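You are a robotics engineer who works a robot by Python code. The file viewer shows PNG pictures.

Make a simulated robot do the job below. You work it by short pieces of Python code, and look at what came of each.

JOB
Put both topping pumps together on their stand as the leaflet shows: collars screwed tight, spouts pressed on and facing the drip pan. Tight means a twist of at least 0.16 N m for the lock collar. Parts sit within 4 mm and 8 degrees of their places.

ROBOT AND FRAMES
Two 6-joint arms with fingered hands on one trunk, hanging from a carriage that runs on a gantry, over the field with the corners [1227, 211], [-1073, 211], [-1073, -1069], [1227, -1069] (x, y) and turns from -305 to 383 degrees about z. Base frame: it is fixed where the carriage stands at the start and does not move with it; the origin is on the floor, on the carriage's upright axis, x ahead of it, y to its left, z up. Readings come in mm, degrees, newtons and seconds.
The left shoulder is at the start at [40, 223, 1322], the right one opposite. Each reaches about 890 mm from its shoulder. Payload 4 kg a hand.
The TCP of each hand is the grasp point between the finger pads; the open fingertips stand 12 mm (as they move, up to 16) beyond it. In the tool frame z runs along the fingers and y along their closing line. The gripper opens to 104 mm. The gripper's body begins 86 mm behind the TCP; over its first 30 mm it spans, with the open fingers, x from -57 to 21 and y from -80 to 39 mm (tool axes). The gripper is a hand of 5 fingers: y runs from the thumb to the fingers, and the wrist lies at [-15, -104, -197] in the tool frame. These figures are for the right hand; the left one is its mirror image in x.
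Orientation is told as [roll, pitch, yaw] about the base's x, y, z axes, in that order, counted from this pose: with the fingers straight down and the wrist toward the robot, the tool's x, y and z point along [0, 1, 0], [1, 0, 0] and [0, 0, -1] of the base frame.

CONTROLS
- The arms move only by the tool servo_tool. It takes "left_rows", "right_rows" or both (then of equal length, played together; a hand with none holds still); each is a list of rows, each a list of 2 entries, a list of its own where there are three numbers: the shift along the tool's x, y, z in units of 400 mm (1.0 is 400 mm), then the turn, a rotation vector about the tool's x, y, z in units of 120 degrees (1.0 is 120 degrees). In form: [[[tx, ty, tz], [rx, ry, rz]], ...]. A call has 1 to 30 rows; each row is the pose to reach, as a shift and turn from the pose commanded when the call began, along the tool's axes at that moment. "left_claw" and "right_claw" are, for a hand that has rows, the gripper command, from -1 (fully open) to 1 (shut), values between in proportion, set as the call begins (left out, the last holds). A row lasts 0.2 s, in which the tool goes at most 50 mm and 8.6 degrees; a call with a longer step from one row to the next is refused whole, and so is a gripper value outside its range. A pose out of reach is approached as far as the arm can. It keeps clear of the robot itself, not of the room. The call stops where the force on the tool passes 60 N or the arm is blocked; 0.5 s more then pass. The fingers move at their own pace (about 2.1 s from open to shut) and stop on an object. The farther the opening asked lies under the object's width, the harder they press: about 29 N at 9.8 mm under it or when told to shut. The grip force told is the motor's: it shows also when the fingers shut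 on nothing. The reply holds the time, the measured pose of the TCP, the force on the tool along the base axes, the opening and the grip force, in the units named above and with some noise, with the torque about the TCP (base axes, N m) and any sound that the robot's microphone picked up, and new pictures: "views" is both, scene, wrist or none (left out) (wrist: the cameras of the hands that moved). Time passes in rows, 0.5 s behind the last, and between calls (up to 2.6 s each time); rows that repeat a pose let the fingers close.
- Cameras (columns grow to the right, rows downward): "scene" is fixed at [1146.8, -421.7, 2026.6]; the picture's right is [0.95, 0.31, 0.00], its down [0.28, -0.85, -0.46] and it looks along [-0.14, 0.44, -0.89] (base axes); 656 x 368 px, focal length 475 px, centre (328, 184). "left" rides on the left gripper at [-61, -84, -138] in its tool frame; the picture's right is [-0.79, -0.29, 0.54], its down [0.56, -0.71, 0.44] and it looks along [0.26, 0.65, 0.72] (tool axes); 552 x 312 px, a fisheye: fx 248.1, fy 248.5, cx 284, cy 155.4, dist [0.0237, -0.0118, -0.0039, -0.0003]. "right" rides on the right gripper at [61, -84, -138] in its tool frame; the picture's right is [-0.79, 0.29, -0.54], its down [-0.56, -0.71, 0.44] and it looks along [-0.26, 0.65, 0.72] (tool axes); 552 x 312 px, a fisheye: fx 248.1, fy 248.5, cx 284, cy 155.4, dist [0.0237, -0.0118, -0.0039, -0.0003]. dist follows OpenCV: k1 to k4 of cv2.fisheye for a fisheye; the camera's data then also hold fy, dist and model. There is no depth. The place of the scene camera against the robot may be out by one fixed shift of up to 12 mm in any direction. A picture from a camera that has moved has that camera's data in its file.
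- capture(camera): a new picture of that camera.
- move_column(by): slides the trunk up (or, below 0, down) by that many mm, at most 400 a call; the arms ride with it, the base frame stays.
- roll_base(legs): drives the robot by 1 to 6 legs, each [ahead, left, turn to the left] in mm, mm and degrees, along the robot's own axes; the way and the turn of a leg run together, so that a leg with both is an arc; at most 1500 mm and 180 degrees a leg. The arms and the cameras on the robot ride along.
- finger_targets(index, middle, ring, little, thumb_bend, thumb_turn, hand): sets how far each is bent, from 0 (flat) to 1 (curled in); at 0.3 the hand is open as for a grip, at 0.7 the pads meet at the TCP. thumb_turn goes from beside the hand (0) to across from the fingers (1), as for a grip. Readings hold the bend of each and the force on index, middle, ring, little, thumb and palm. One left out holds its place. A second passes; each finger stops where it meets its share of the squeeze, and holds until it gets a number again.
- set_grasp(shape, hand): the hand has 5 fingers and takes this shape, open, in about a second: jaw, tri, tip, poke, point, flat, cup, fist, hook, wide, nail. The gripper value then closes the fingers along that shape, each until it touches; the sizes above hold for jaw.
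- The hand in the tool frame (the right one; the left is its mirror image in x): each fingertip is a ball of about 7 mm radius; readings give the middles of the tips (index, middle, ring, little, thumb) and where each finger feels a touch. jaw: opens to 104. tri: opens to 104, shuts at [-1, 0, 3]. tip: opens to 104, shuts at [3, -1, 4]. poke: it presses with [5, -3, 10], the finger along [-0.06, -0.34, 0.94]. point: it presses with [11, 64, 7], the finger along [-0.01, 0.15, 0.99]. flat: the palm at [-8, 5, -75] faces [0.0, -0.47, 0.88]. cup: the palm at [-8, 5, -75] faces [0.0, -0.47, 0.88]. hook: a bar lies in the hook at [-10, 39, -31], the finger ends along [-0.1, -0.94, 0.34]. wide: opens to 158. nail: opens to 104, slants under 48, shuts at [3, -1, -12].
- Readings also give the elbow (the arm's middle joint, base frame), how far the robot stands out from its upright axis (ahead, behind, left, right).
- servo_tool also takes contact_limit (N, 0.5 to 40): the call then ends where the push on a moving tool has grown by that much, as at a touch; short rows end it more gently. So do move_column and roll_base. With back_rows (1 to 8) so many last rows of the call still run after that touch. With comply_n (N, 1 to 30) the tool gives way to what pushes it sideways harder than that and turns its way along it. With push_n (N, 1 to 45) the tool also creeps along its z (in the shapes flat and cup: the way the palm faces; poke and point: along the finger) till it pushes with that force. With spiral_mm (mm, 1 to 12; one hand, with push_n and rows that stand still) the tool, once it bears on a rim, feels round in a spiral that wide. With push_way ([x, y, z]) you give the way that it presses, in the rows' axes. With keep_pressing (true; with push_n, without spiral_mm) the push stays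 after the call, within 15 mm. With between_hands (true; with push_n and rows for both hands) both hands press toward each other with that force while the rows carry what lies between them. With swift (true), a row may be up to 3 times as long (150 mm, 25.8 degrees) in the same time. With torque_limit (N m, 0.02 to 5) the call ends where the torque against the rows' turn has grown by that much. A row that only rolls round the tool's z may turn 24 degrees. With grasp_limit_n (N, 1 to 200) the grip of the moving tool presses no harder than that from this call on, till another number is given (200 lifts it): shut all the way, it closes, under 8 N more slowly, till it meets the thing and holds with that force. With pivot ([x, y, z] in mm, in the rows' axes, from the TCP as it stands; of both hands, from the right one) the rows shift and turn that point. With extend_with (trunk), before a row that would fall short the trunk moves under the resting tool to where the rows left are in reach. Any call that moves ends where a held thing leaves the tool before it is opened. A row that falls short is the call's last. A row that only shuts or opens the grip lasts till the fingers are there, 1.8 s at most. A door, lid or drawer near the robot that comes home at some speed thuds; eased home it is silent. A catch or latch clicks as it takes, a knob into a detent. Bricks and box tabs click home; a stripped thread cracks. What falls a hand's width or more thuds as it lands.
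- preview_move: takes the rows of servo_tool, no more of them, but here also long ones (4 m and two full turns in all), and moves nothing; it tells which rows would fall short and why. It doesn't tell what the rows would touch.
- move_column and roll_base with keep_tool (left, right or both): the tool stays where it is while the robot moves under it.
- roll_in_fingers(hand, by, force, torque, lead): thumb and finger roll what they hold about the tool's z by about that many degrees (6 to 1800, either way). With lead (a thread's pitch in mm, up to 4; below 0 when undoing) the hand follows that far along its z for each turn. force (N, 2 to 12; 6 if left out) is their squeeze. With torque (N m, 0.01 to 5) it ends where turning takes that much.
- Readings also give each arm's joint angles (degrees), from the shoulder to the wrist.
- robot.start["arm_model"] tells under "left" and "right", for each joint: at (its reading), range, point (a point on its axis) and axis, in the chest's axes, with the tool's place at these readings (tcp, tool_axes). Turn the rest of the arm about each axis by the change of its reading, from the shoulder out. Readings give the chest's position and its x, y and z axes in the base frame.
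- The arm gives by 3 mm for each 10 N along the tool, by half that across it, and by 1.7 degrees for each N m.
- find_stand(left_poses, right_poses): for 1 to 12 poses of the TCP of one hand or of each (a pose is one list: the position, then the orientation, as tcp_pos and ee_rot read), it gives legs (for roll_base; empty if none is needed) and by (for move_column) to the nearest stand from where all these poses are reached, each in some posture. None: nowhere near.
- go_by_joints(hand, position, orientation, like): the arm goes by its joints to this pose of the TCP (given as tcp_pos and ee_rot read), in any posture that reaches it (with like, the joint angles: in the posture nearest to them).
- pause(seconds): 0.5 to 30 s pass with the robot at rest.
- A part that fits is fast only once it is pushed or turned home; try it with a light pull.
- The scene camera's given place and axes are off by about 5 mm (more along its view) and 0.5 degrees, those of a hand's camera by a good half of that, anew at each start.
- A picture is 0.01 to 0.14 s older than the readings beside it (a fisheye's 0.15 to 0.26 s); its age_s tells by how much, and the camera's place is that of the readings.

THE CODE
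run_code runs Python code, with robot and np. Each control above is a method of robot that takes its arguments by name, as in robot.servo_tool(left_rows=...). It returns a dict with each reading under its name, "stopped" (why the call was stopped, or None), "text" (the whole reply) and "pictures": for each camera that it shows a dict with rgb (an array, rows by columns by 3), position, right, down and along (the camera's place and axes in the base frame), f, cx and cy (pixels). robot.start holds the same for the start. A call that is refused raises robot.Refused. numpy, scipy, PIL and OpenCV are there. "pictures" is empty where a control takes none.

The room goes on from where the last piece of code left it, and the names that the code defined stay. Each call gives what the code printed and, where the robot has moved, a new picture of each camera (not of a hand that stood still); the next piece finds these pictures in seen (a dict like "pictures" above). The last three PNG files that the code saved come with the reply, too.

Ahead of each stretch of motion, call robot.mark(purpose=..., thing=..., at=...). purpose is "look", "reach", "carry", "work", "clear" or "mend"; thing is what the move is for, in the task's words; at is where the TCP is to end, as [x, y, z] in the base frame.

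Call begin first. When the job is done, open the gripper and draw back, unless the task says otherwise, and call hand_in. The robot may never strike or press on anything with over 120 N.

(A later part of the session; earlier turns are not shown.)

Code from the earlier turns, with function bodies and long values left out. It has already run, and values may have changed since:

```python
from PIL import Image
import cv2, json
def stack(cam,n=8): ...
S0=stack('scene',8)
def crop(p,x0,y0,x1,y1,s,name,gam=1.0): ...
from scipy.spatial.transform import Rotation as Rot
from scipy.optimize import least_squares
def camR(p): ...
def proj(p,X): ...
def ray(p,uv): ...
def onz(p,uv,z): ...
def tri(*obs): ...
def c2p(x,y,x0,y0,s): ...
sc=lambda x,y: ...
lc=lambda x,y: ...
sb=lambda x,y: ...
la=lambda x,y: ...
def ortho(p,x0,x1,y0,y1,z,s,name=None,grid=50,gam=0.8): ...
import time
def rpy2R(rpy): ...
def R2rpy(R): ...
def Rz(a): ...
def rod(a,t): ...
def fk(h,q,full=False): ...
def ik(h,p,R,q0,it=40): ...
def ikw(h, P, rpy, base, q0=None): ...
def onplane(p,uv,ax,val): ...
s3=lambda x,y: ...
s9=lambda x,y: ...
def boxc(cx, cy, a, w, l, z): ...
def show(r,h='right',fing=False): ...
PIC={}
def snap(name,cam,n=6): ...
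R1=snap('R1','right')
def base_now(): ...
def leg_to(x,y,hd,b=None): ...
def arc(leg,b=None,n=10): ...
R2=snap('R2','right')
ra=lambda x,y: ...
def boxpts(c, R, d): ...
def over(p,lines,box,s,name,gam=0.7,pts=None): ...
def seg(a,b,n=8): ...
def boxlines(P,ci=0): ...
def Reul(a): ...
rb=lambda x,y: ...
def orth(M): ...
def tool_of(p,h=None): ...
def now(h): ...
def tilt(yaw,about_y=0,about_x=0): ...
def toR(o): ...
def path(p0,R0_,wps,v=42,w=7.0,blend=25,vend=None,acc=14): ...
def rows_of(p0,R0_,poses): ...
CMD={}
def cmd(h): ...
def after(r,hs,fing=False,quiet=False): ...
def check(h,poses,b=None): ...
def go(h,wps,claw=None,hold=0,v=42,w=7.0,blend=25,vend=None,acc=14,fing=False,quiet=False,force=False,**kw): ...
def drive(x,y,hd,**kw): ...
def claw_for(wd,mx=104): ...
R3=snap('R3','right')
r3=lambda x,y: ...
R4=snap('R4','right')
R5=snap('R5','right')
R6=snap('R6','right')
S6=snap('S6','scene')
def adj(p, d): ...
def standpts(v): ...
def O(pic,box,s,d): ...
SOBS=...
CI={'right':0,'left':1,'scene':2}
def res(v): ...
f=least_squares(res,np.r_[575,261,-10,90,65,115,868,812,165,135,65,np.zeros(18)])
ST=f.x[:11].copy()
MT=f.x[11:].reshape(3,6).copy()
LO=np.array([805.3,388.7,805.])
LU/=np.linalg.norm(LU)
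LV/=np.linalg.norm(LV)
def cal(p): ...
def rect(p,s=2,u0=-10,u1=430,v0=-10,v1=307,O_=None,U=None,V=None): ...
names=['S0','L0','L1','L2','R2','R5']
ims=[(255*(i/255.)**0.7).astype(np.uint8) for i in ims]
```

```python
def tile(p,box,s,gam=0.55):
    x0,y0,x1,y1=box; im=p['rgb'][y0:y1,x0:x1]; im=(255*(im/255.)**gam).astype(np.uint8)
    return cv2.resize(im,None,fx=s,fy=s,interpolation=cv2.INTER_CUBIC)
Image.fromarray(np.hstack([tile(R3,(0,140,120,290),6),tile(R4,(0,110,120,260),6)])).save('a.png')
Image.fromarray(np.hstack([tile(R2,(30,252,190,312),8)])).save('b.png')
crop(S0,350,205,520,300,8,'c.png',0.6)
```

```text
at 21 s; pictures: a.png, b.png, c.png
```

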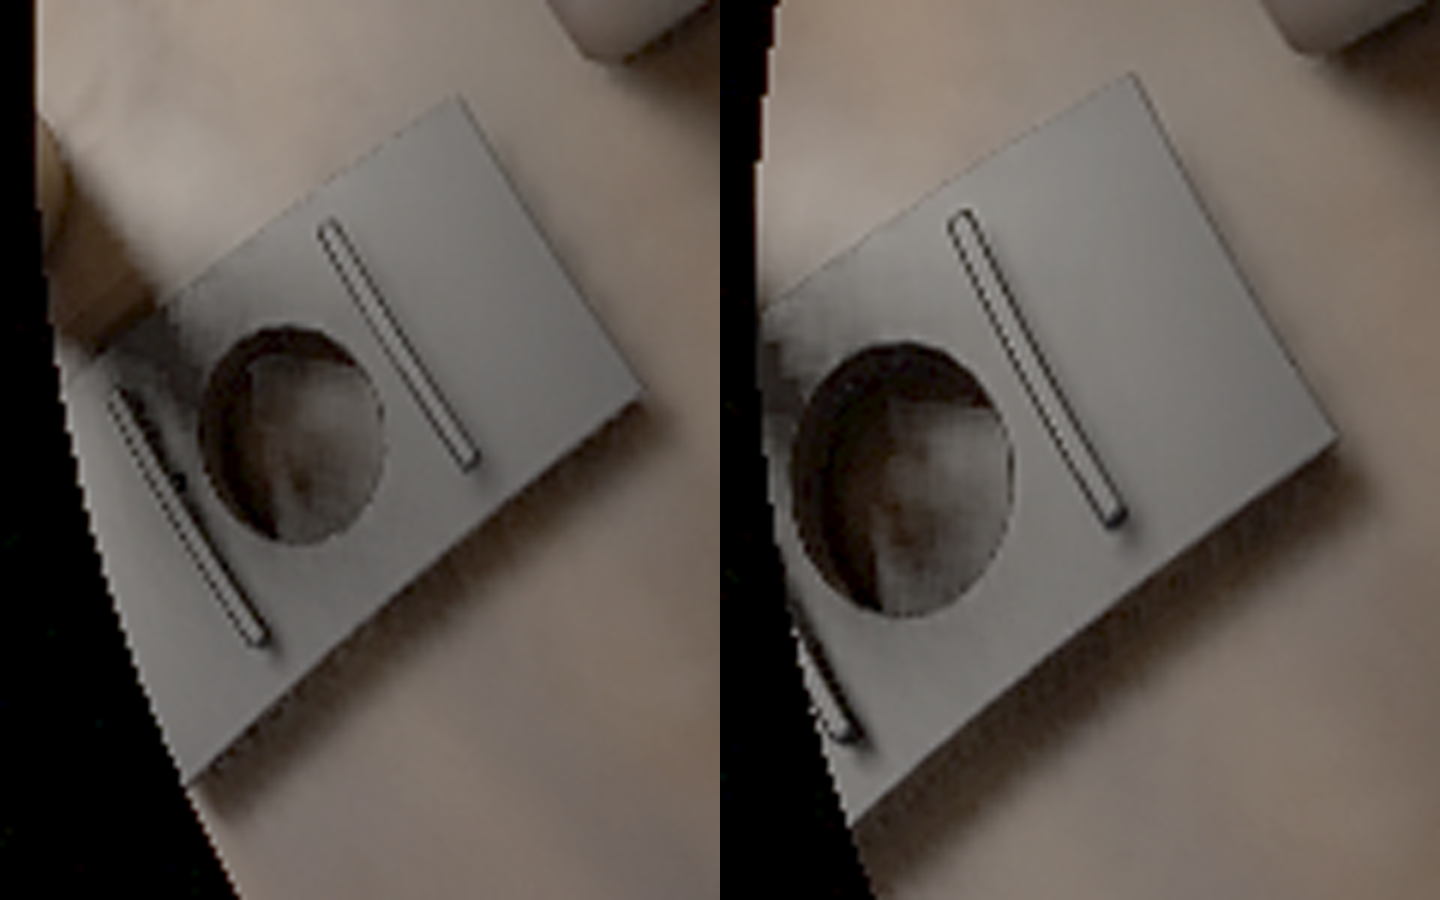

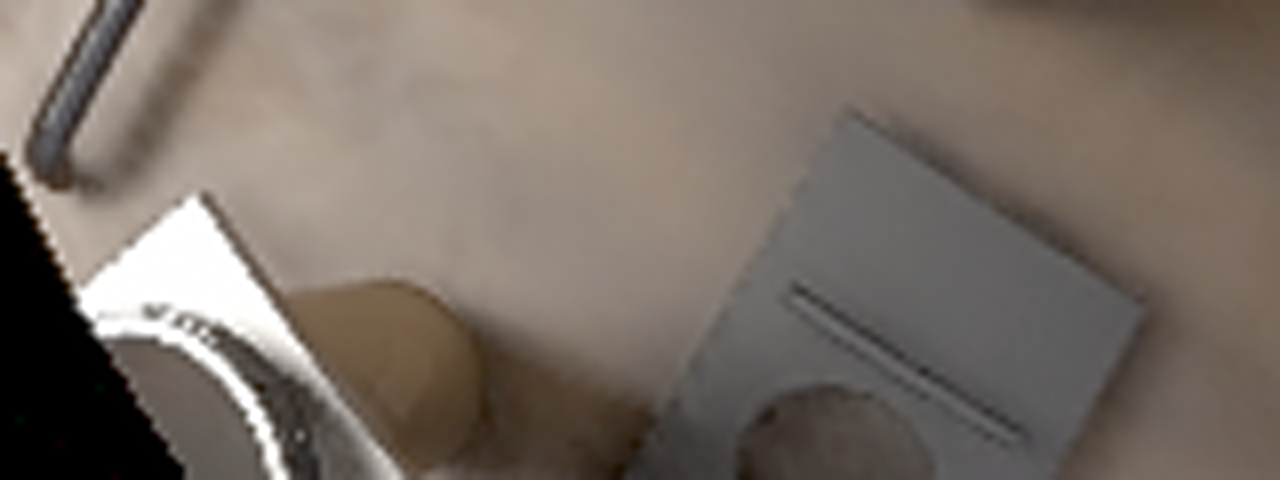

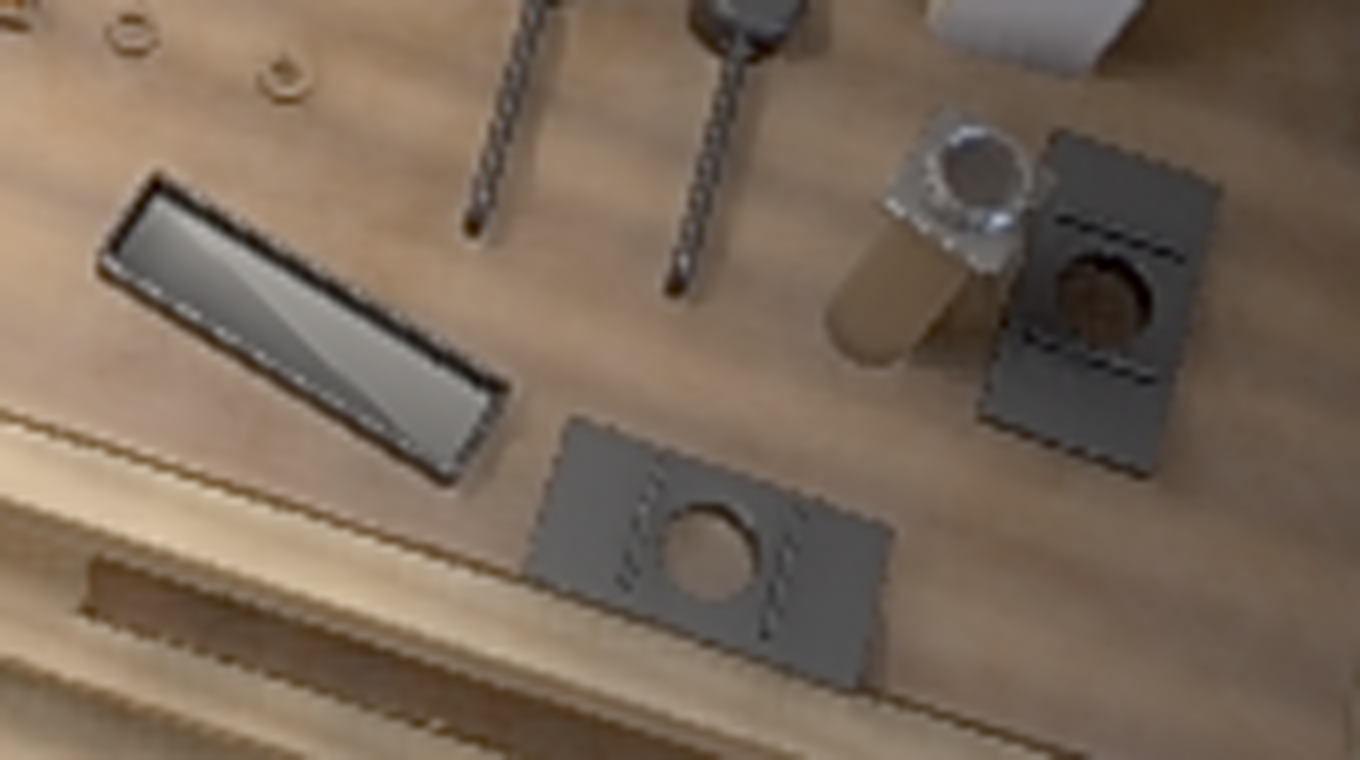

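```python
LOBS=O('R3',(0,140),6,dict(aBL=(458,93),aBR=(645,388),aH=(292,436)))+O('R4',(0,110),6,dict(aBL=(413,70),aBR=(620,436),aH=(183,480)))
LOBS+=O('R2',(30,252),8,dict(aBL=(848,107),aBR=(1148,305)))
LOBS+=O('R5',(20,70),6,dict(aFL=(405,708),aFR=(328,960),aBR=(772,1115),aBL=(833,884),aH=(585,924),bFL=(272,30),bBL=(448,137),bBR=(246,541),bFR=(43,432),bH=(247,272)))
LOBS+=O('S0',(350,205),8,dict(aBL=(1056,127),aBR=(1224,186),aFR=(1152,474),aFL=(978,410),aH=(1104,301),bBL=(571,415),bBR=(895,528),bFR=(855,688),bFL=(523,572),bH=(710,552)))
LOBS+=O('R1',(100,40),8,dict(aFL=(1158,200),aFR=(1325,212),aH=(1205,78),bBL=(767,265),bBR=(1152,298),bFR=(1202,468),bFL=(805,455),bH=(985,368)))
def lidpts(v):
    w,l,z,x1,y1,a1,x2,y2,a2=v; D={}
    for n,x,y,a,dx,dy in (('a',x1,y1,a1,w,l),('b',x2,y2,a2,l,w)):
        for m,sx,sy in (('FL',-1,-1),('FR',1,-1),('BR',1,1),('BL',-1,1),('H',0,0)):
            D[n+m]=np.array([x,y,z])+Rz(a)@[sx*dx/2,sy*dy/2,0]
    return D
# leaflet patches (u,v in mm)
def gray(im):
    g=np.log(im.astype(np.float32).mean(2)+8); return cv2.GaussianBlur(g,(0,0),2.5)-cv2.GaussianBlur(g,(0,0),20)
ref=gray(rect(cal(S0),2))
t2uv=lambda x,y:(-10+x/1.25,307-y/1.25)
cells={1:(76,118),2:(182,118),3:(283,120),4:(385,125),6:(80,232),7:(180,238),8:(281,234),9:(383,234),10:(484,234),11:(80,343),12:(228,325),13:(428,335),14:(80,35),15:(200,35),16:(380,283)}
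vis={'L0':[2,3,7,8,9,11,12,13],'L1':[1,2,6,7,11,12,14],'L2':[6,11,12],'R2':[10,13,16],'R5':[1,2,6,7,8,11,14,15]}
FOBS=[]
for c,xy in cells.items():
    u,v=t2uv(*xy); FOBS.append(('S0',c,proj(cal(S0),LO+u*LU+v*LV)[0]))
for n,cs in vis.items():
    g=gray(rect(cal(PIC[n]),2))
    for c in cs:
        u,v=t2uv(*cells[c]); x=int(round((u+10)*2)); y=int(round((307-v)*2)); hw=58; hh=58 if c<14 else 22
        T=ref[y-hh:y+hh,x-hw:x+hw]; m=16; W=g[max(y-hh-m,0):y+hh+m,x-hw-m:x+hw+m]; yy=max(y-hh-m,0)
        cc=cv2.matchTemplate(W,T,cv2.TM_CCOEFF_NORMED); _,mx,_,(i,j)=cv2.minMaxLoc(cc)
        if 0<i<cc.shape[1]-1 and 0<j<cc.shape[0]-1:
            di=0.5*(cc[j,i-1]-cc[j,i+1])/(cc[j,i-1]-2*cc[j,i]+cc[j,i+1]); dj=0.5*(cc[j-1,i]-cc[j+1,i])/(cc[j-1,i]-2*cc[j,i]+cc[j+1,i])
            du=(i+di-m)/2; dv=-(j+dj+yy-(y-hh))/2
            print(n,c,'%.2f %.1f %.1f'%(mx,du,dv),end=' | ')
            if mx>0.7: FOBS.append((n,c,proj(cal(PIC[n]),LO+(u+du)*LU+(v+dv)*LV)[0]))
print()
TIPOBS=[('R3',np.array([10.0,49.0,3.9]),np.array(c2p(546,205,150,100,4))),('R2',np.array([11.1,58.2,2.5]),np.array(c2p(873,416,0,0,3)))]
HP=['L0','L1','L2','R1','R2','R3','R4','R5','R6']; CK=sorted(cells)
def unpack(v):
    i=0; o={}
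    for k,n in (('st',11),('lid',9),('mt',18),('pp',6*len(HP)),('lf',2*len(CK)),('pl',3)):
        o[k]=v[i:i+n]; i+=n
    return o
def camsof(o):
    mt=o['mt'].reshape(3,6); pp=o['pp'].reshape(-1,6)
    c={n:adj(PIC[n],mt[CI[PIC[n]['cam']]]+pp[i]) for i,n in enumerate(HP)}; c['S0']=adj(S0,mt[2]); return c
LN=np.cross(LU,LV)
def res(v):
    o=unpack(v); c=camsof(o); out=[]; D=standpts(o['st']); D.update(lidpts(o['lid']))
    for i,k in enumerate(CK):
        u,w=o['lf'][2*i:2*i+2]; D[k]=LO+u*LU+w*LV+LN*(o['pl'][0]+o['pl'][1]*(u-210)/210+o['pl'][2]*(w-150)/150)
    for n,k,uv in SOBS+LOBS: out.append((proj(c[n],D[k])[0]-uv)/0.4)
    for n,k,uv in FOBS: out.append((proj(c[n],D[k])[0]-uv)/0.25)
    for n,t,uv in TIPOBS:
        p,R=tool_of(PIC[n]); out.append((proj(adj(PIC[n],o['mt'][:6]),p+R@t)[0]-uv)/1.2)
    out.append((o['mt'].reshape(3,6)/np.array([[2,2,2,.25,.25,.25]]*2+[[6,6,8,.4,.4,.4]])).ravel())
    out.append((o['pp'].reshape(-1,6)/np.array([.8,.8,.8,.08,.08,.08])).ravel())
    return np.concatenate(out)
v0=np.r_[ST,[60,110,820,1415,135,0,1308,8,0],MT.ravel(),np.zeros(6*len(HP)),np.array([t2uv(*cells[k]) for k in CK]).ravel(),0,0,0]
t0=time.time(); f=least_squares(res,v0,loss='soft_l1',f_scale=1.5,max_nfev=25); print(time.time()-t0)
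o=unpack(f.x); print(o['st'],o['lid'],o['mt'].reshape(3,6),o['pp'].reshape(-1,6),o['pl'],sep='\n')
n1=2*len(SOBS+LOBS); n2=2*len(FOBS); print(np.std(f.fun[:n1])*.4,np.std(f.fun[n1:n1+n2])*.25,f.fun[n1+n2:n1+n2+4]*1.2)
cov=np.linalg.inv(f.jac.T@f.jac); sd=unpack(np.sqrt(np.diag(cov))); print(sd['st'],sd['mt'].reshape(3,6))
```

```text
L0 2 0.87 1.8 4.1 | L0 3 0.87 1.1 5.2 | L0 7 0.87 2.1 4.0 | L0 8 0.82 0.5 5.3 | L0 9 0.78 -0.6 6.3 | L0 11 0.87 2.6 3.0 | L0 12 0.82 2.2 5.1 | L0 13 0.66 -0.2 6.9 | L1 1 0.97 0.8 5.2 | L1 2 0.88 0.7 6.0 | L1 6 0.95 1.4 4.8 | L1 7 0.96 1.5 5.7 | L1 11 0.96 2.1 4.3 | L1 12 0.95 2.1 6.1 | L1 14 0.94 0.2 5.6 | L2 6 0.95 -0.7 4.2 | L2 11 0.97 -0.0 3.6 | L2 12 0.97 0.7 5.3 | R2 10 0.88 -4.4 2.0 | R2 13 0.97 -3.8 0.8 | R2 16 0.91 -4.3 0.9 | R5 1 0.95 -3.2 2.9 | R5 2 0.92 -3.0 3.7 | R5 6 0.90 -2.5 2.5 | R5 7 0.94 -2.2 3.1 | R5 8 0.95 -2.0 4.2 | R5 11 0.92 -0.9 2.1 | R5 14 0.73 -4.3 3.4 | R5 15 0.86 -3.8 4.3 | 
23.32253623008728
[576.62 257.95  -9.83  92.11  67.01 119.13 866.12 815.95 166.22 139.15  63.42]
[  57.31  109.09  827.81 1417.72  135.61   -2.78 1311.69    8.69   -1.71]
[[-1.09  1.88  1.05  0.02  0.04 -0.11]
 [-2.57  0.25 -3.87  0.11  0.18 -0.16]
 [ 3.03 -3.28 -1.2  -0.22 -0.05 -0.48]]
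[[-0.29 -0.56 -0.47  0.03  0.03 -0.05]
 [ 0.04  0.64 -0.02 -0.01 -0.01  0.04]
 [-0.07 -0.02  0.08 -0.   -0.01 -0.01]
 [ 0.28  0.13 -0.07 -0.03  0.03  0.03]
 [ 0.5  -0.87  0.66  0.04  0.04  0.04]
 [-0.11 -0.53  0.09  0.    0.    0.03]
 [-0.96  1.19 -0.79 -0.05 -0.04 -0.01]
 [ 0.05  0.05  0.09  0.04 -0.02 -0.06]
 [-0.23  0.71  0.13 -0.01 -0.02 -0.04]]
[ 3.98 -0.77  0.47]
0.386352410797493 0.05026145680157486 [ 0.91 -2.08 -0.61  1.27]
[0.85 0.83 0.12 0.37 0.32 0.44 1.5  1.76 0.83 0.5  0.88] [[0.78 0.85 1.07 0.11 0.11 0.1 ]
 [1.23 1.28 1.31 0.14 0.13 0.12]
 [3.92 4.62 1.89 0.19 0.16 0.08]]
at 21 s; pictures: none, as the robot has not moved
```

```python
MT=o['mt'].reshape(3,6).copy(); ST=o['st'].copy(); LID=o['lid'].copy(); CB=camsof(o)
for n in CB: CB[n]['cam']=PIC[n]['cam']
def rayline(p,uv,A,B):
    d=ray(p,uv); n=np.cross(d,B-A); n/=np.linalg.norm(n); return (A-p['position'])@n
def jarres(p,c,R,dims,rc,obs):
    P=boxpts(c,R,dims); Q=boxpts(c,R,(dims[0]-2*rc,dims[1]-2*rc,dims[2])); out=[]
    for (i,j),uvs in obs:
        for uv in uvs:
            if j==i+4: out.append(abs(rayline(p,uv,Q[i],Q[j]))-rc)
            else: out.append(rayline(p,uv,P[i],P[j]))
    return out
def E(box,s,l): return [(e,[c2p(*u,box[0],box[1],s) for u in us]) for e,us in l]
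e3=E((65,0),7,[((7,4),[(150,222),(400,143),(700,70)]),((6,7),[(850,85),(1010,295)]),((5,6),[(400,612),(700,478),(950,375)]),((4,5),[(115,290),(280,590)]),((0,4),[(92,330),(78,520),(75,720)]),((0,1),[(100,850),(210,1020)]),((1,2),[(330,1012),(680,790)]),((2,6),[(750,730),(980,400)])])
e2=E((100,120),8,[((7,4),[(520,125),(300,385),(120,630)]),((6,7),[(610,110),(830,278)]),((5,6),[(830,410),(690,630),(500,930)]),((4,5),[(130,758),(400,960)]),((0,1),[(170,915),(340,1035)]),((1,5),[(420,1035),(480,970)]),((0,4),[(92,760),(128,860)])])
def res(v):
    c=v[:3]; R=Rz(v[3]); return np.r_[jarres(CB['R3'],c,R,v[4:7],v[7],e3),jarres(CB['R2'],c,R,v[4:7],v[7],e2),(v[7]-5)/2,(v[4]-57.6)/0.7]
f=least_squares(res,[1371,270,815,0,57,107,118,5]); print(f.x,f.fun); J1=f.x.copy()
e6=E((160,125),6,[((0,4),[(260,285),(520,178),(790,83)]),((0,1),[(205,330),(100,485)]),((1,2),[(100,603),(310,755),(480,860)]),((2,6),[(580,898),(850,940),(1100,963)]),((4,5),[(790,135),(650,455)]),((5,6),[(660,578),(710,610),(1060,905),(1120,950)]),((6,7),[(1222,740),(1187,920)]),((7,4),[(870,120),(960,235)])])
pt,Rt=tool_of(R6); C6=adj(R6,MT[0])
touch=np.array([[7.9,26.0,4.0],[-9.9,26.2,3.9],[-28.2,25.2,0.6],[-48.7,24.6,-12.1],[0.1,-32.0,3.5]])@Rt.T+pt
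def res(v):
    c=v[:3]; R=Reul(v[3:6]); t=(touch-c)@R
    return np.r_[jarres(C6,c,R,J1[4:7],J1[7],e6),(np.abs(t[:,0])-J1[4]/2)/1.5]
f=least_squares(res,[527,270,975,0,0,-10]); print(f.x,f.fun); JH=f.x.copy()
P=boxpts(JH[:3],Reul(JH[3:6]),J1[4:7]); D=standpts(ST)
wl=[(seg(D[n+a],D[n+b]),1) for n in 'AB' for a,b in (('FL','FR'),('FR','BR'),('BR','BL'),('BL','FL'))]
over(C6,boxlines(P)+wl,(80,125,380,312),5,'a.png');
over(cal(S6),boxlines(P)+wl,(150,30,270,180),7,'b.png');
```

```text
[1371.62  270.55  818.51   -0.     57.78  109.87  113.57    6.29] [-0.06 -0.05 -0.32  0.42  0.62 -0.22 -0.34  0.41  0.3  -0.21  0.46 -0.13 -1.01  0.05  0.6  -0.47 -0.18  0.01 -1.02  0.01 -0.32  0.3  -1.13 -0.12 -0.39 -0.54
  0.19  0.09 -1.02  0.25 -0.16 -0.7   0.49  0.76 -0.16  0.64  0.26]
[524.22 264.61 978.46  -0.55   2.16 -10.05] [-1.63  0.47  0.57  0.08 -0.86  0.15 -0.54 -0.19 -1.18 -0.48 -0.32  0.48  0.17  0.05  0.69 -0.62 -0.68 -0.34 -0.33  0.17  0.3   0.02  0.24 -0.25 -0.27  0.05]
at 21 s; pictures: a.png, b.png
```

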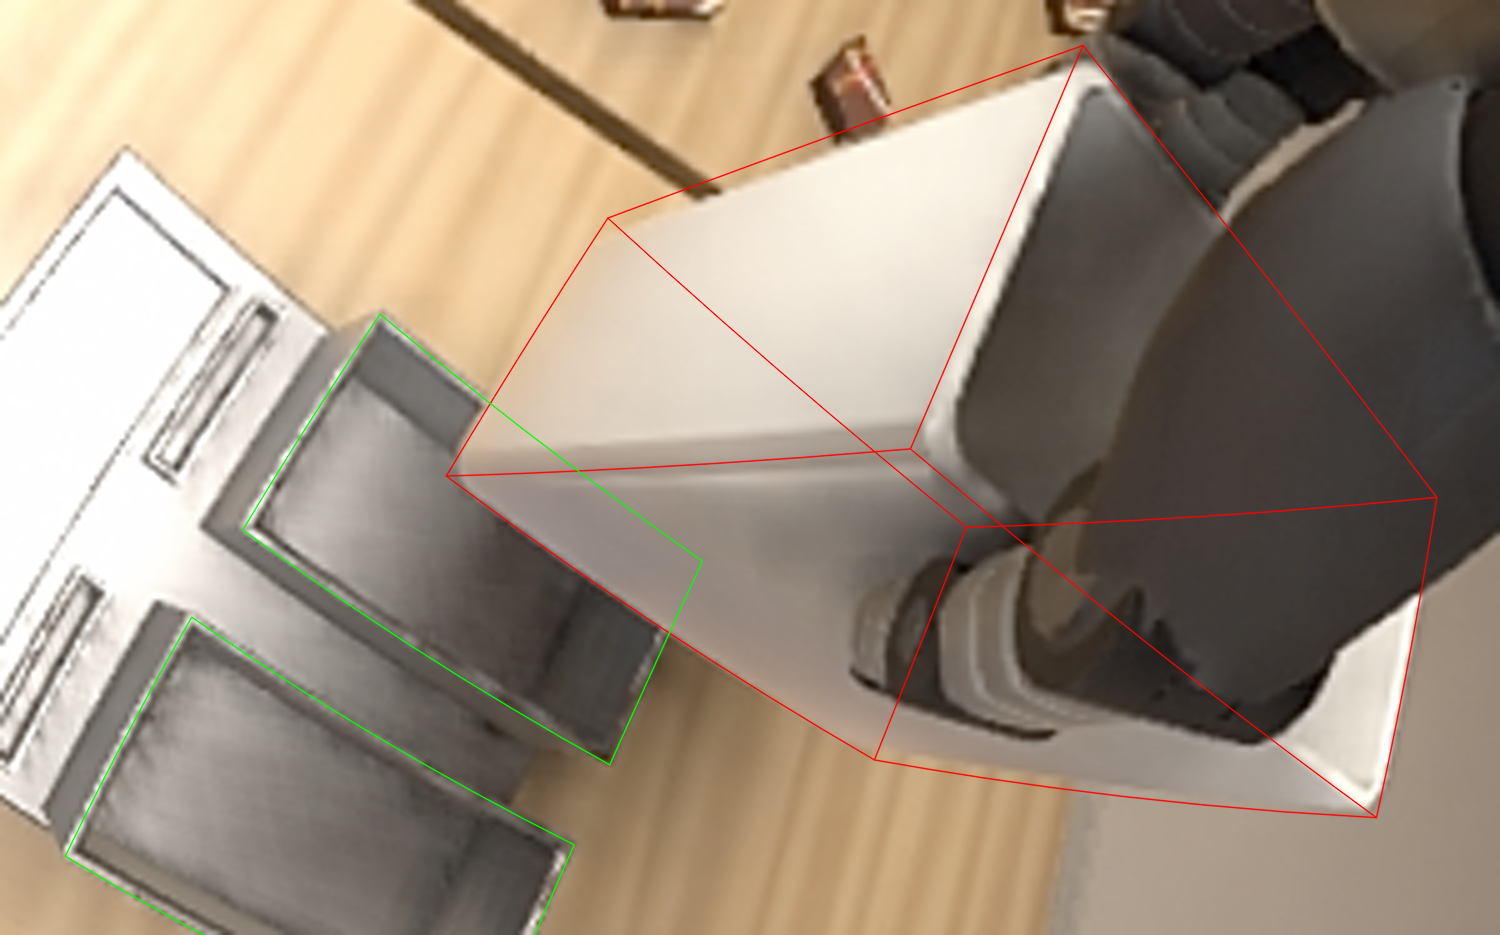

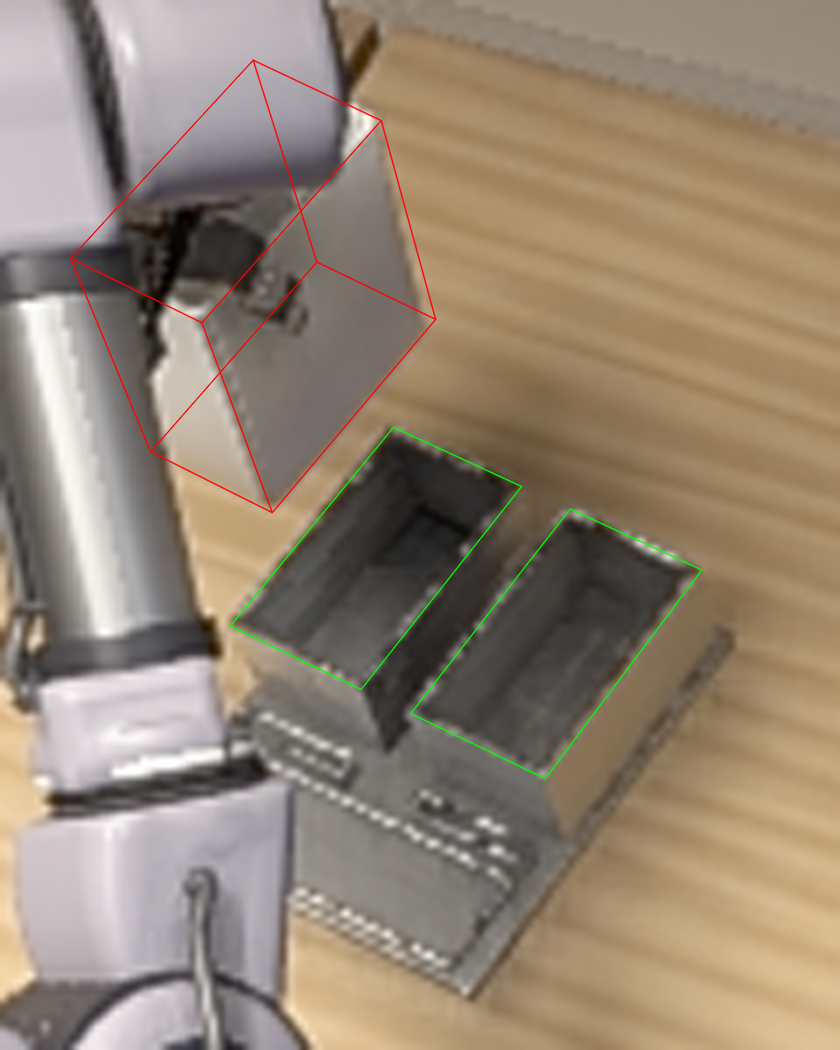

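```python
def sfr(x,y,z): return np.array([ST[0],ST[1],0])+Rz(ST[2])@[x,y,z]
def hand_for(rel,c,R):
    # rel=(object origin, object axes) in the tool frame
    Rt=R@rel[1].T; return c-Rt@rel[0],Rt
REL=(Rt.T@(JH[:3]-pt),Rt.T@Reul(JH[3:6]))
CMD['right']=(pt,Rt)
P_,R_=hand_for(REL,sfr(-46,0,875),Rz(ST[2])); print(P_,R2rpy(R_))
robot.mark(purpose='carry',thing='jar',at=(P_-[0,0,58]).tolist())
r=go('right',[(P_,R_)],v=32)
R7=snap('R7','right'); p7,Rr7=tool_of(R7)
P=boxpts(p7+Rr7@REL[0],Rr7@REL[1],J1[4:7])
over(cal(R7),boxlines(P)+wl,(80,125,380,312),5,'a.png');
crop(R7,120,130,300,312,7,'b.png',0.8)
```

```text
[524.5  244.88 961.01] [-17.53   1.92 170.03]
t=22.3 stop=None base=[258.1, -333.5, 101.1] chest z=1321
 right p=[524.2, 245.1, 962.1] rot=[-17.7, 1.7, 169.8] F=[-0.2, 0.3, -2.6] T=[-0.03, 0.03, 0.02] w=46.3 g=21.7 q=[14.2, 36.0, 0.0, 105.7, 61.3, -83.9, -60.7]
  >> right_touch: [[8.1, 25.2, 3.9], [-9.3, 25.3, 3.0], [-27.8, 24.8, 0.0], [-49.3, 25.6, -12.2], [1.0, -31.9, 4.1]] | right joints allow a turn about the tool's z of: [190.0, -40.0]
  now right [524.69 245.38 960.49] [-17.68   1.62 169.84] cmd [524.5  244.88 961.01]
at 22 s; pictures: scene, right, a.png, b.png
```

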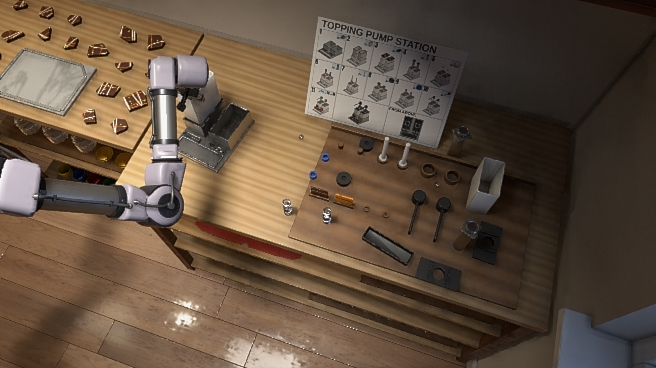

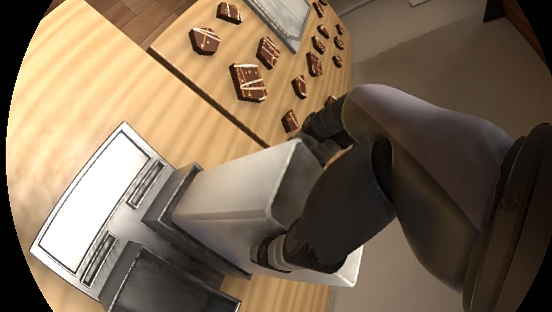

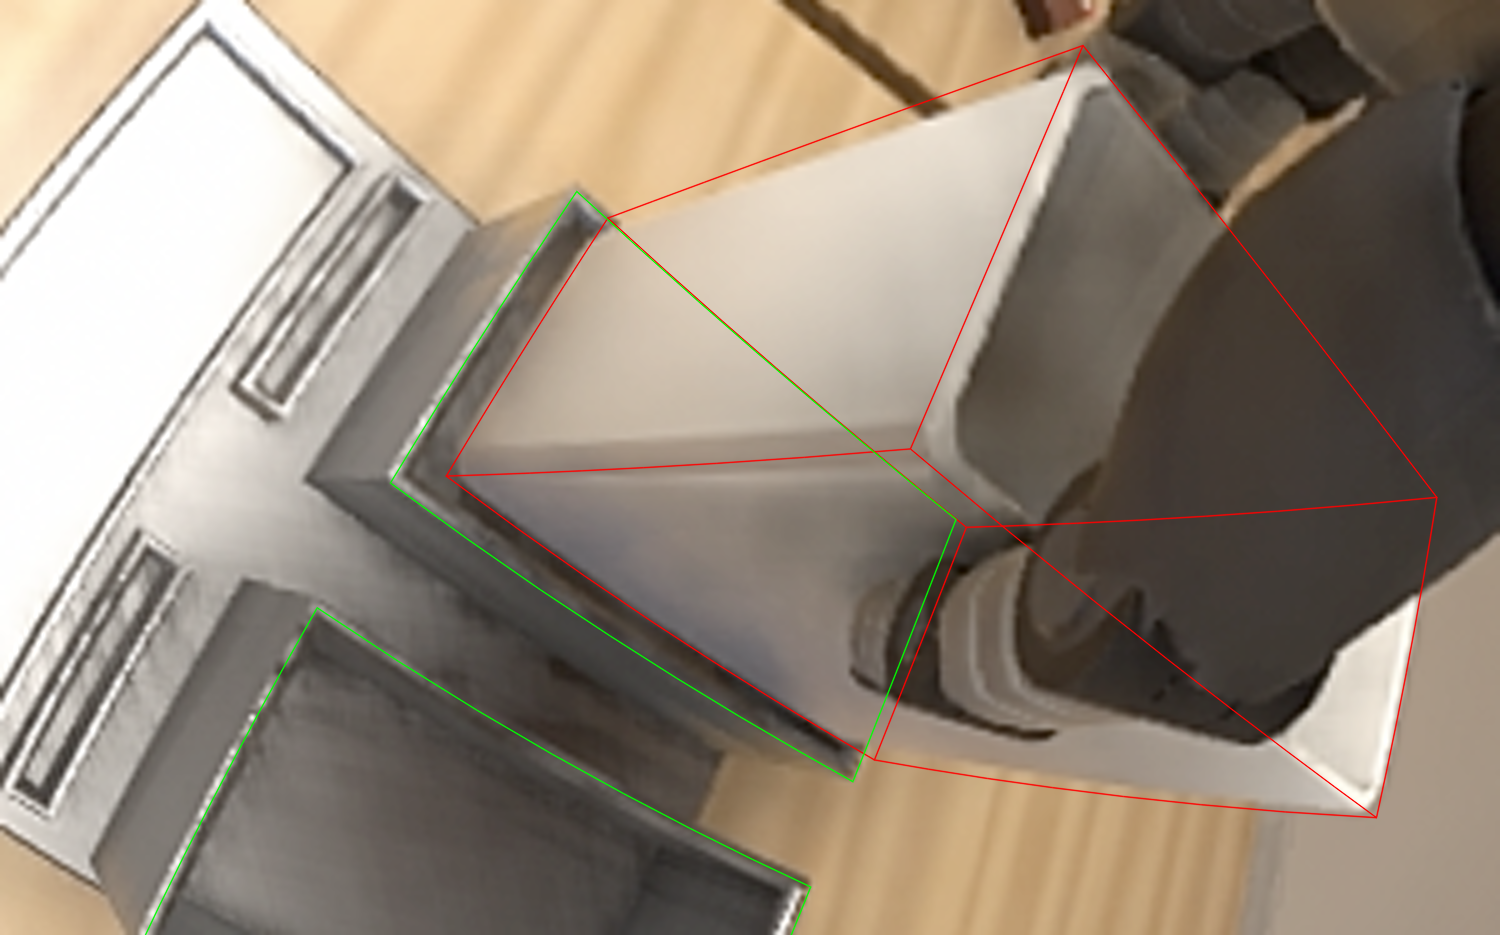

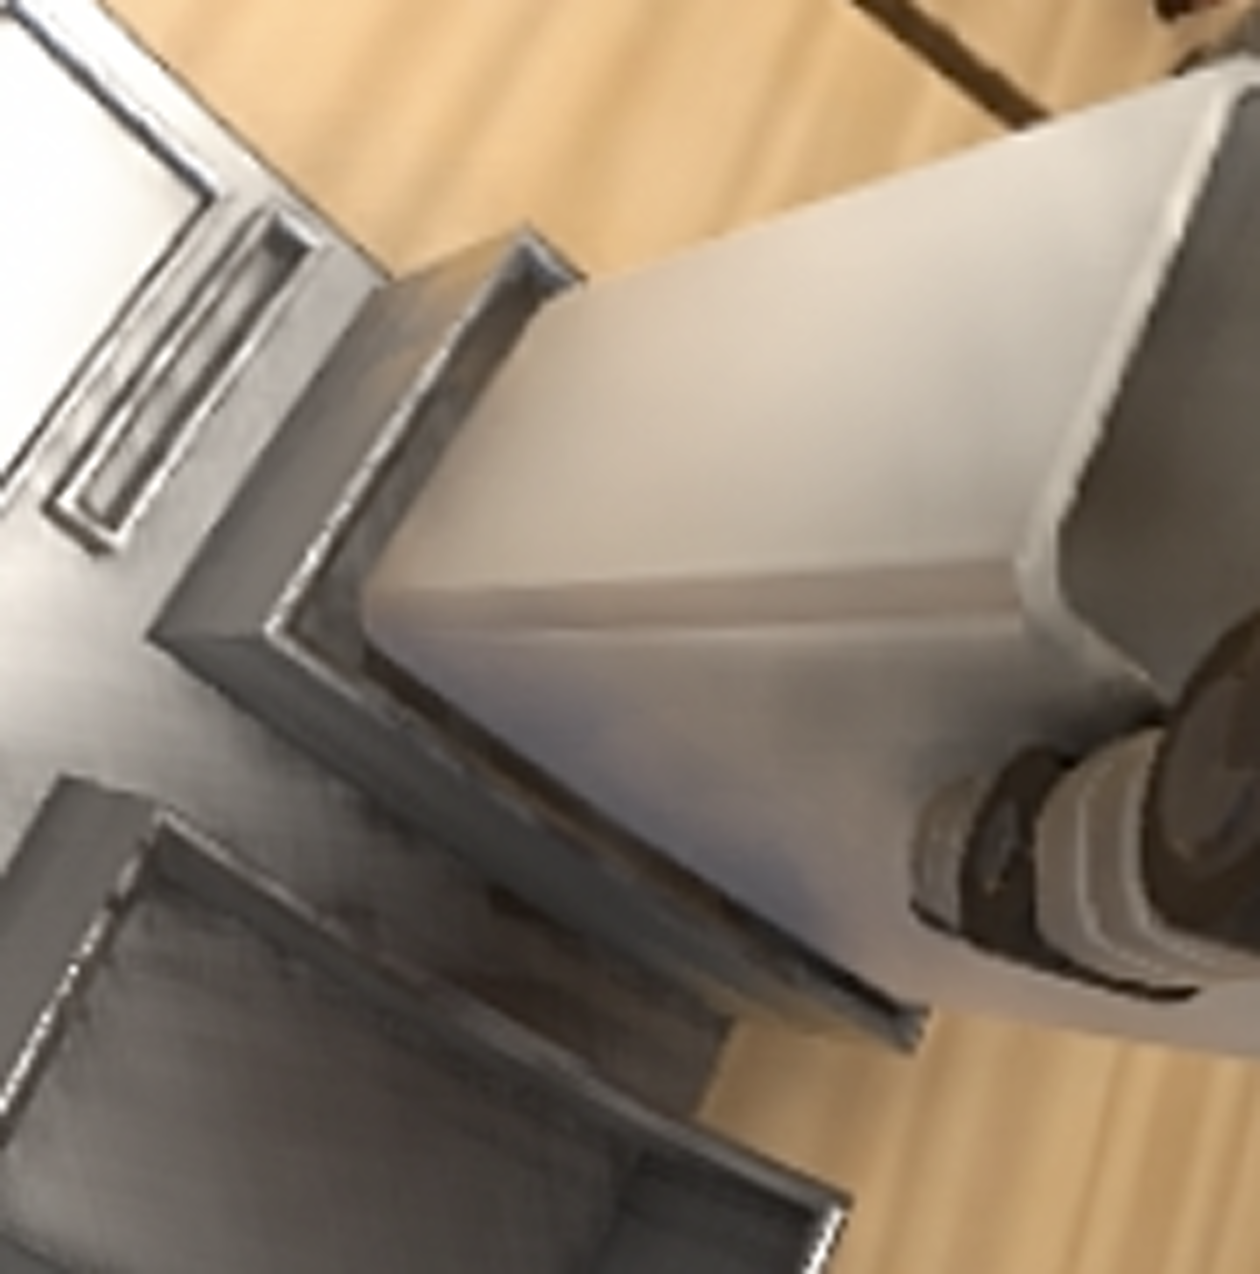

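```python
r=go('right',[(P_-[0,0,64],R_)],v=5,acc=5,vend=3,contact_limit=5,fing=True)
p8,Rr8=now('right'); print('jar bottom',p8+Rr8@REL[0])
```

```text
t=25.6 stop=stopped in row 14 (right hand): the force on the tool changed by as much as was asked; the commanded pose now lies on the row's line, as far along as the tool got base=[258.1, -333.5, 101.1] chest z=1321
 right p=[524.3, 245.0, 905.3] rot=[-17.8, 1.7, 169.8] F=[-0.1, -0.1, 0.4] T=[-0.02, 0.0, -0.01] w=46.6 g=21.9 q=[11.8, 31.7, 0.0, 100.2, 57.8, -79.7, -67.2]
  tips=[[7.7, 29.1, 4.0], [-9.3, 29.7, 2.8], [-27.6, 29.8, -0.6], [-49.6, 29.9, -12.4], [0.1, -37.2, 2.9]] ff=[10.9, 7.9, 3.3, 0.8, 22.6, 0.0] bend=[0.52, 0.53, 0.52, 0.53, 0.53, 1.0]
  >> right_touch: [[7.2, 25.6, 4.1], [-10.6, 25.1, 3.4], [-27.9, 24.9, 0.4], [-49.4, 25.3, -12.0], [-0.4, -31.9, 2.8]] | right joints allow a turn about the tool's z of: [210.0, -50.0] | stopped in row 14 (right hand): the force on the tool changed by as much as was asked; the commanded pose now lies on the row's line, as far along as the tool got
  now right [524.11 245.32 905.65] [-17.75   1.73 169.8 ] cmd None
jar bottom [530.77 266.6  819.72]
at 26 s; pictures: scene, right
```

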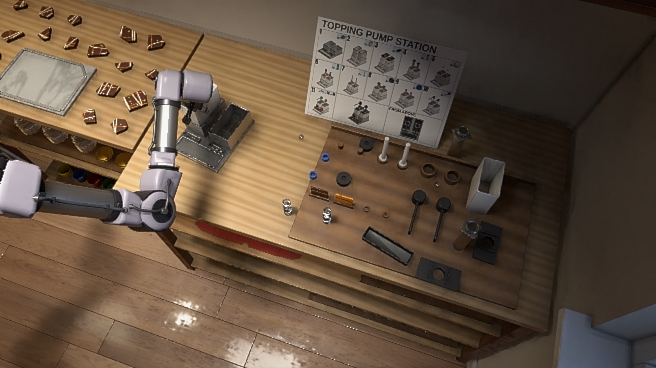

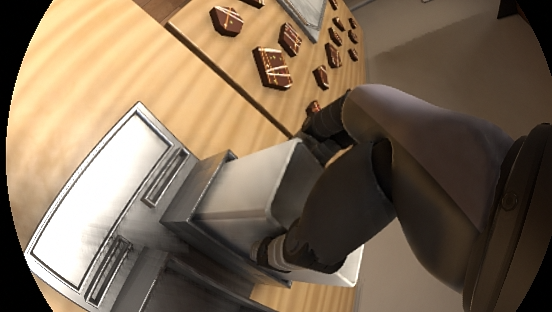

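```python
R8=snap('R8','right')
p8,Rr8=cmd('right')
robot.mark(purpose='clear',thing='jar',at=(p8+[0,0,100]).tolist())
r=go('right',[],hold=1,claw=claw_for(76),quiet=True)
r=go('right',[(p8+[0,-4,45],None),(p8+[20,-5,105],tilt(178,-10))])
R9=snap('R9','right'); print(r['right_elbow'],r['stands out'])
for b in [(1100,-330,101,1322),(1070,-330,101,1322),(1050,-330,100,1322),(1050,-300,100,1322),(1100,-370,105,1322)]:
    for z in (905,1050):
        q,e,mar,pts=ikw('right',[1371.6,262,z],tilt(180,-10),b); print(b,q,round(e,1),round(mar),pts[2])
```

```text
t=28.9 stop=None base=[258.1, -333.5, 101.1] chest z=1321
 right p=[544.7, 241.0, 1011.5] rot=[-10.0, -0.2, 178.4] F=[0.0, 0.8, 1.0] T=[-0.03, -0.01, 0.0] w=75.3 g=0.1 q=[23.5, 41.6, 0.0, 99.4, 76.4, -96.2, -63.2]
  >> right joints allow a turn about the tool's z of: [180.0, -20.0]
  now right [ 543.25  240.93 1010.3 ] [ -9.85  -0.13 178.3 ] cmd [ 544.11  240.32 1010.65]
[669.1, -83.3, 1098.2] [580.0, 94.0, 489.0, 541.0]
(1100, -330, 101, 1322) [ 22.47  30.89  85.83  65.13 -92.19 -77.94] 0.0 23 [1457.77  -76.22 1060.67]
(1100, -330, 101, 1322) [  30.66   38.61   98.31   75.33 -102.9   -61.27] 0.0 12 [1490.9   -47.03 1106.13]
(1070, -330, 101, 1322) [ 22.56  34.52  83.04  68.65 -91.49 -80.6 ] 0.0 24 [1446.57  -76.76 1071.76]
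(1070, -330, 101, 1322) [  30.16   42.95   95.62   78.99 -101.39  -64.14] 0.0 14 [1482.26  -53.51 1119.43]
(1050, -330, 100, 1322) [ 24.46  34.78  79.73  68.93 -92.46 -83.41] 0.0 23 [1430.83  -75.4  1077.25]
(1050, -330, 100, 1322) [  31.76   42.92   92.59   79.02 -102.57  -66.91] 0.0 12 [1465.91  -55.2  1123.67]
(1050, -300, 100, 1322) [ 17.19  38.66  88.4   73.32 -89.67 -79.45] 0.0 25 [1455.54  -77.84 1074.25]
(1050, -300, 100, 1322) [ 24.62  49.3  100.45  85.41 -97.18 -63.2 ] 0.0 18 [1498.53  -57.39 1130.59]
(1100, -370, 105, 1322) [ 25.75  34.21  77.8   66.94 -89.88 -80.52] 0.0 25 [1452.86  -77.8  1078.84]
(1100, -370, 105, 1322) [  32.94   41.87   90.86   75.73 -100.85  -64.43] 0.0 14 [1484.23  -55.06 1123.4 ]
at 29 s; pictures: scene, right
```

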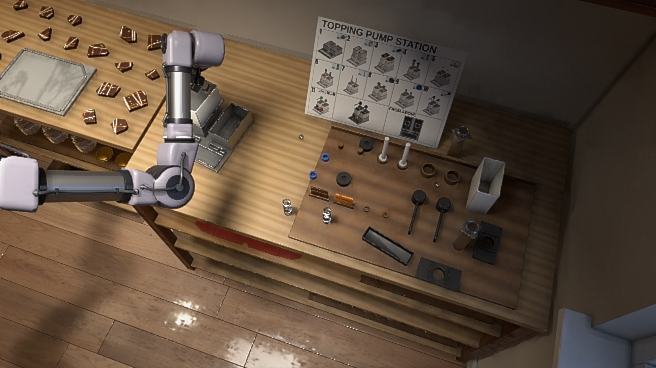

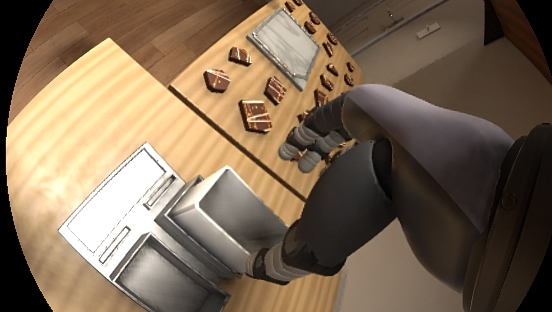

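```python
robot.mark(purpose='reach',thing='jar',at=[1371,260,905])
r=drive(1078,-318,101.1)
R10=snap('R10','right'); print(tool_of(R10)[0],R2rpy(tool_of(R10)[1]))
P=boxpts(J1[:3],Rz(J1[3]),J1[4:7])
over(cal(R10),boxlines(P),(0,0,400,312),3,'a.png',0.6);
```

```text
t=33.4 stop=None base=[1080.8, -312.1, 101.0] chest z=1322
 right p=[1367.5, 263.2, 1010.1] rot=[-10.1, -0.1, 178.5] F=[-0.5, -0.1, 1.1] T=[0.01, 0.03, -0.03] w=75.3 g=0.0 q=[23.4, 41.6, 0.0, 99.6, 76.4, -96.2, -63.0]
[1367.02  262.59 1010.16] [ -9.97  -0.05 178.57]
at 33 s; pictures: scene, right, left, a.png
```

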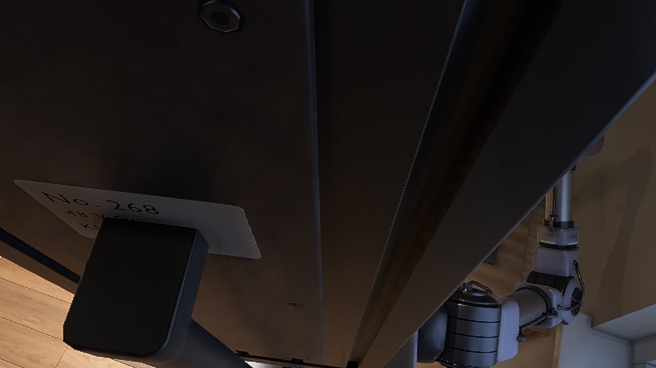

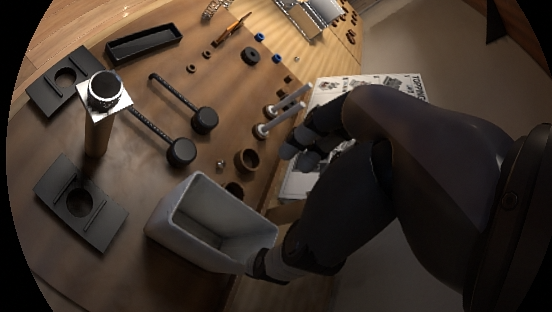

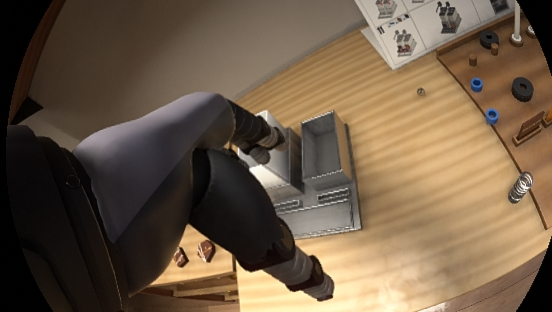

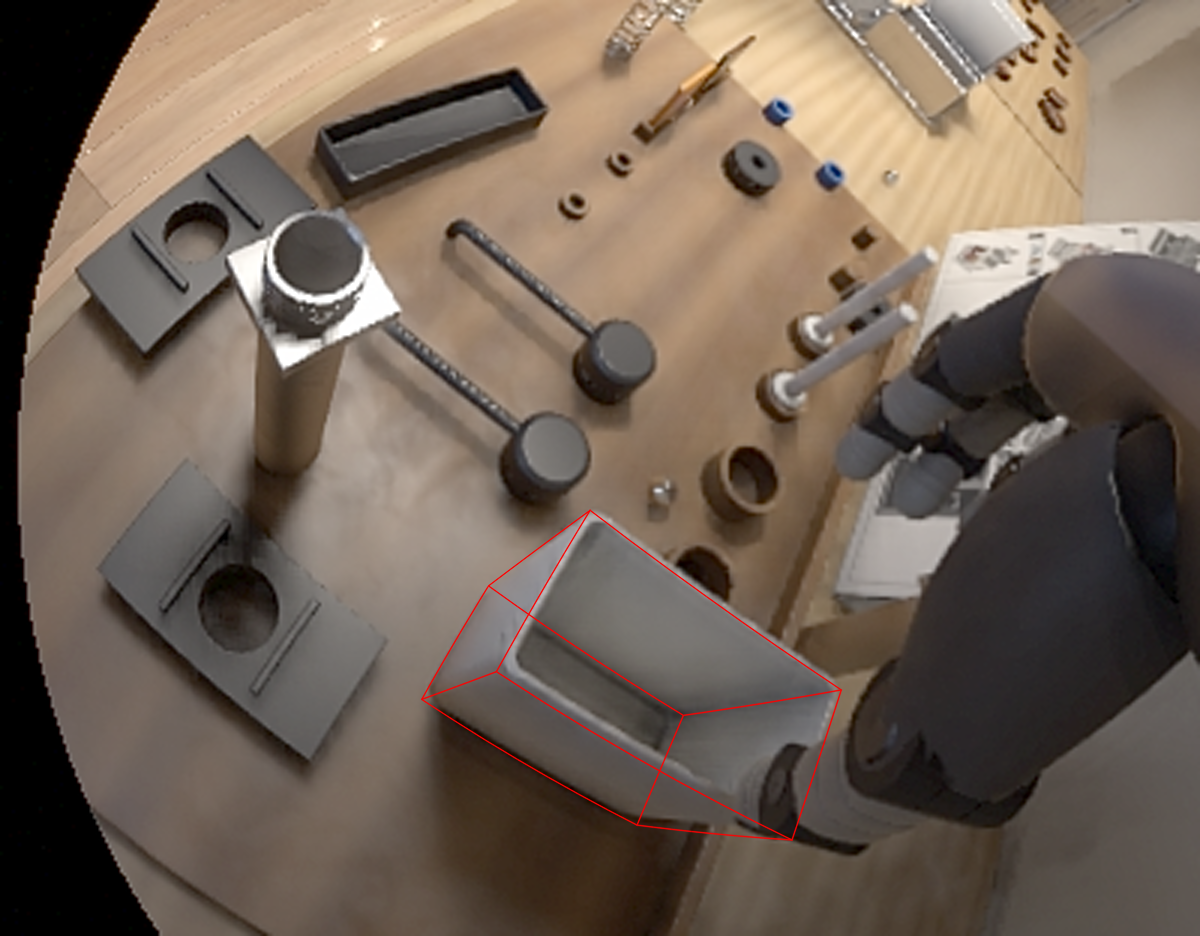

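```python
L10=snap('L10','left')
G=np.array([1370.5,257,908.])
robot.mark(purpose='reach',thing='jar',at=G.tolist())
r=go('right',[(G+[0,-2,50],tilt(180,-10)),(G,tilt(180,-10))],v=32)
if not r['stopped']:
    r=go('right',[],hold=2,claw=1,grasp_limit_n=22,fing=True)
    R11=snap('R11','right')
    if min(r['right_finger forces'][0],r['right_finger forces'][4])>3:
        robot.mark(purpose='carry',thing='jar',at=[620,240,908])
        r=go('right',[(G+[0,0,60],None),(G+[0,-18,140],tilt(171,-10))])
```

```text
t=35.1 stop=None base=[1081.1, -312.1, 101.0] chest z=1321
 right p=[1370.2, 256.3, 909.6] rot=[-9.9, -0.1, 179.8] F=[0.3, 1.2, 0.6] T=[0.0, -0.02, 0.01] w=75.3 g=0.0 q=[18.0, 35.5, 0.0, 90.5, 69.9, -90.3, -75.9]
  >> right joints allow a turn about the tool's z of: [200.0, -30.0]
  now right [1370.21  256.48  908.49] [ -9.86  -0.05 179.86] cmd [1370.5  257.   908. ]
t=36.6 stop=None base=[1081.1, -312.0, 101.0] chest z=1321
 right p=[1370.4, 256.2, 909.1] rot=[-9.9, 0.0, 179.8] F=[0.4, 0.5, -0.2] T=[-0.04, 0.0, 0.0] w=51.1 g=22.0 q=[17.9, 35.5, 0.0, 90.5, 69.8, -90.3, -75.9]
  tips=[[7.8, 32.5, 3.3], [-9.9, 32.6, 4.0], [-28.9, 31.2, 0.5], [-50.1, 31.0, -12.3], [1.4, -35.3, 2.6]] ff=[9.7, 4.5, 3.6, 1.6, 19.2, 0.0] bend=[0.5, 0.51, 0.51, 0.52, 0.51, 0.99]
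  >> left_mean force: [0.09, -0.17, -0.13] | right_mean force: [0.04, 0.28, -0.1] | right_touch: [[9.4, 27.8, 4.4], [-9.7, 26.7, 4.9], [-28.2, 26.1, -0.1], [-49.5, 25.8, -11.9], [1.3, -30.2, 3.0]] | right joints allow a turn about the tool's z of: [200.0, -30.0]
  now right [1370.3   256.42  908.05] [ -9.88  -0.   179.86] cmd [1370.5  257.   908. ]
t=38.5 stop=None base=[1081.1, -312.0, 101.0] chest z=1321
 right p=[1371.2, 237.4, 1049.2] rot=[-10.0, 0.1, 171.1] F=[-0.6, -0.4, -1.7] T=[0.0, 0.0, 0.01] w=48.1 g=21.9 q=[18.1, 51.1, 0.0, 110.5, 81.4, -88.8, -49.1]
  >> right_touch: [[8.5, 27.3, 4.3], [-10.2, 26.6, 4.1], [-28.3, 26.2, -0.7], [-48.7, 24.4, -13.9], [0.1, -31.3, 2.9]] | right joints allow a turn about the tool's z of: [160.0, -30.0]
  now right [1372.46  238.22 1048.57] [ -9.81   0.12 171.08] cmd [1370.5  239.  1048. ]
at 38 s; pictures: scene, right
```

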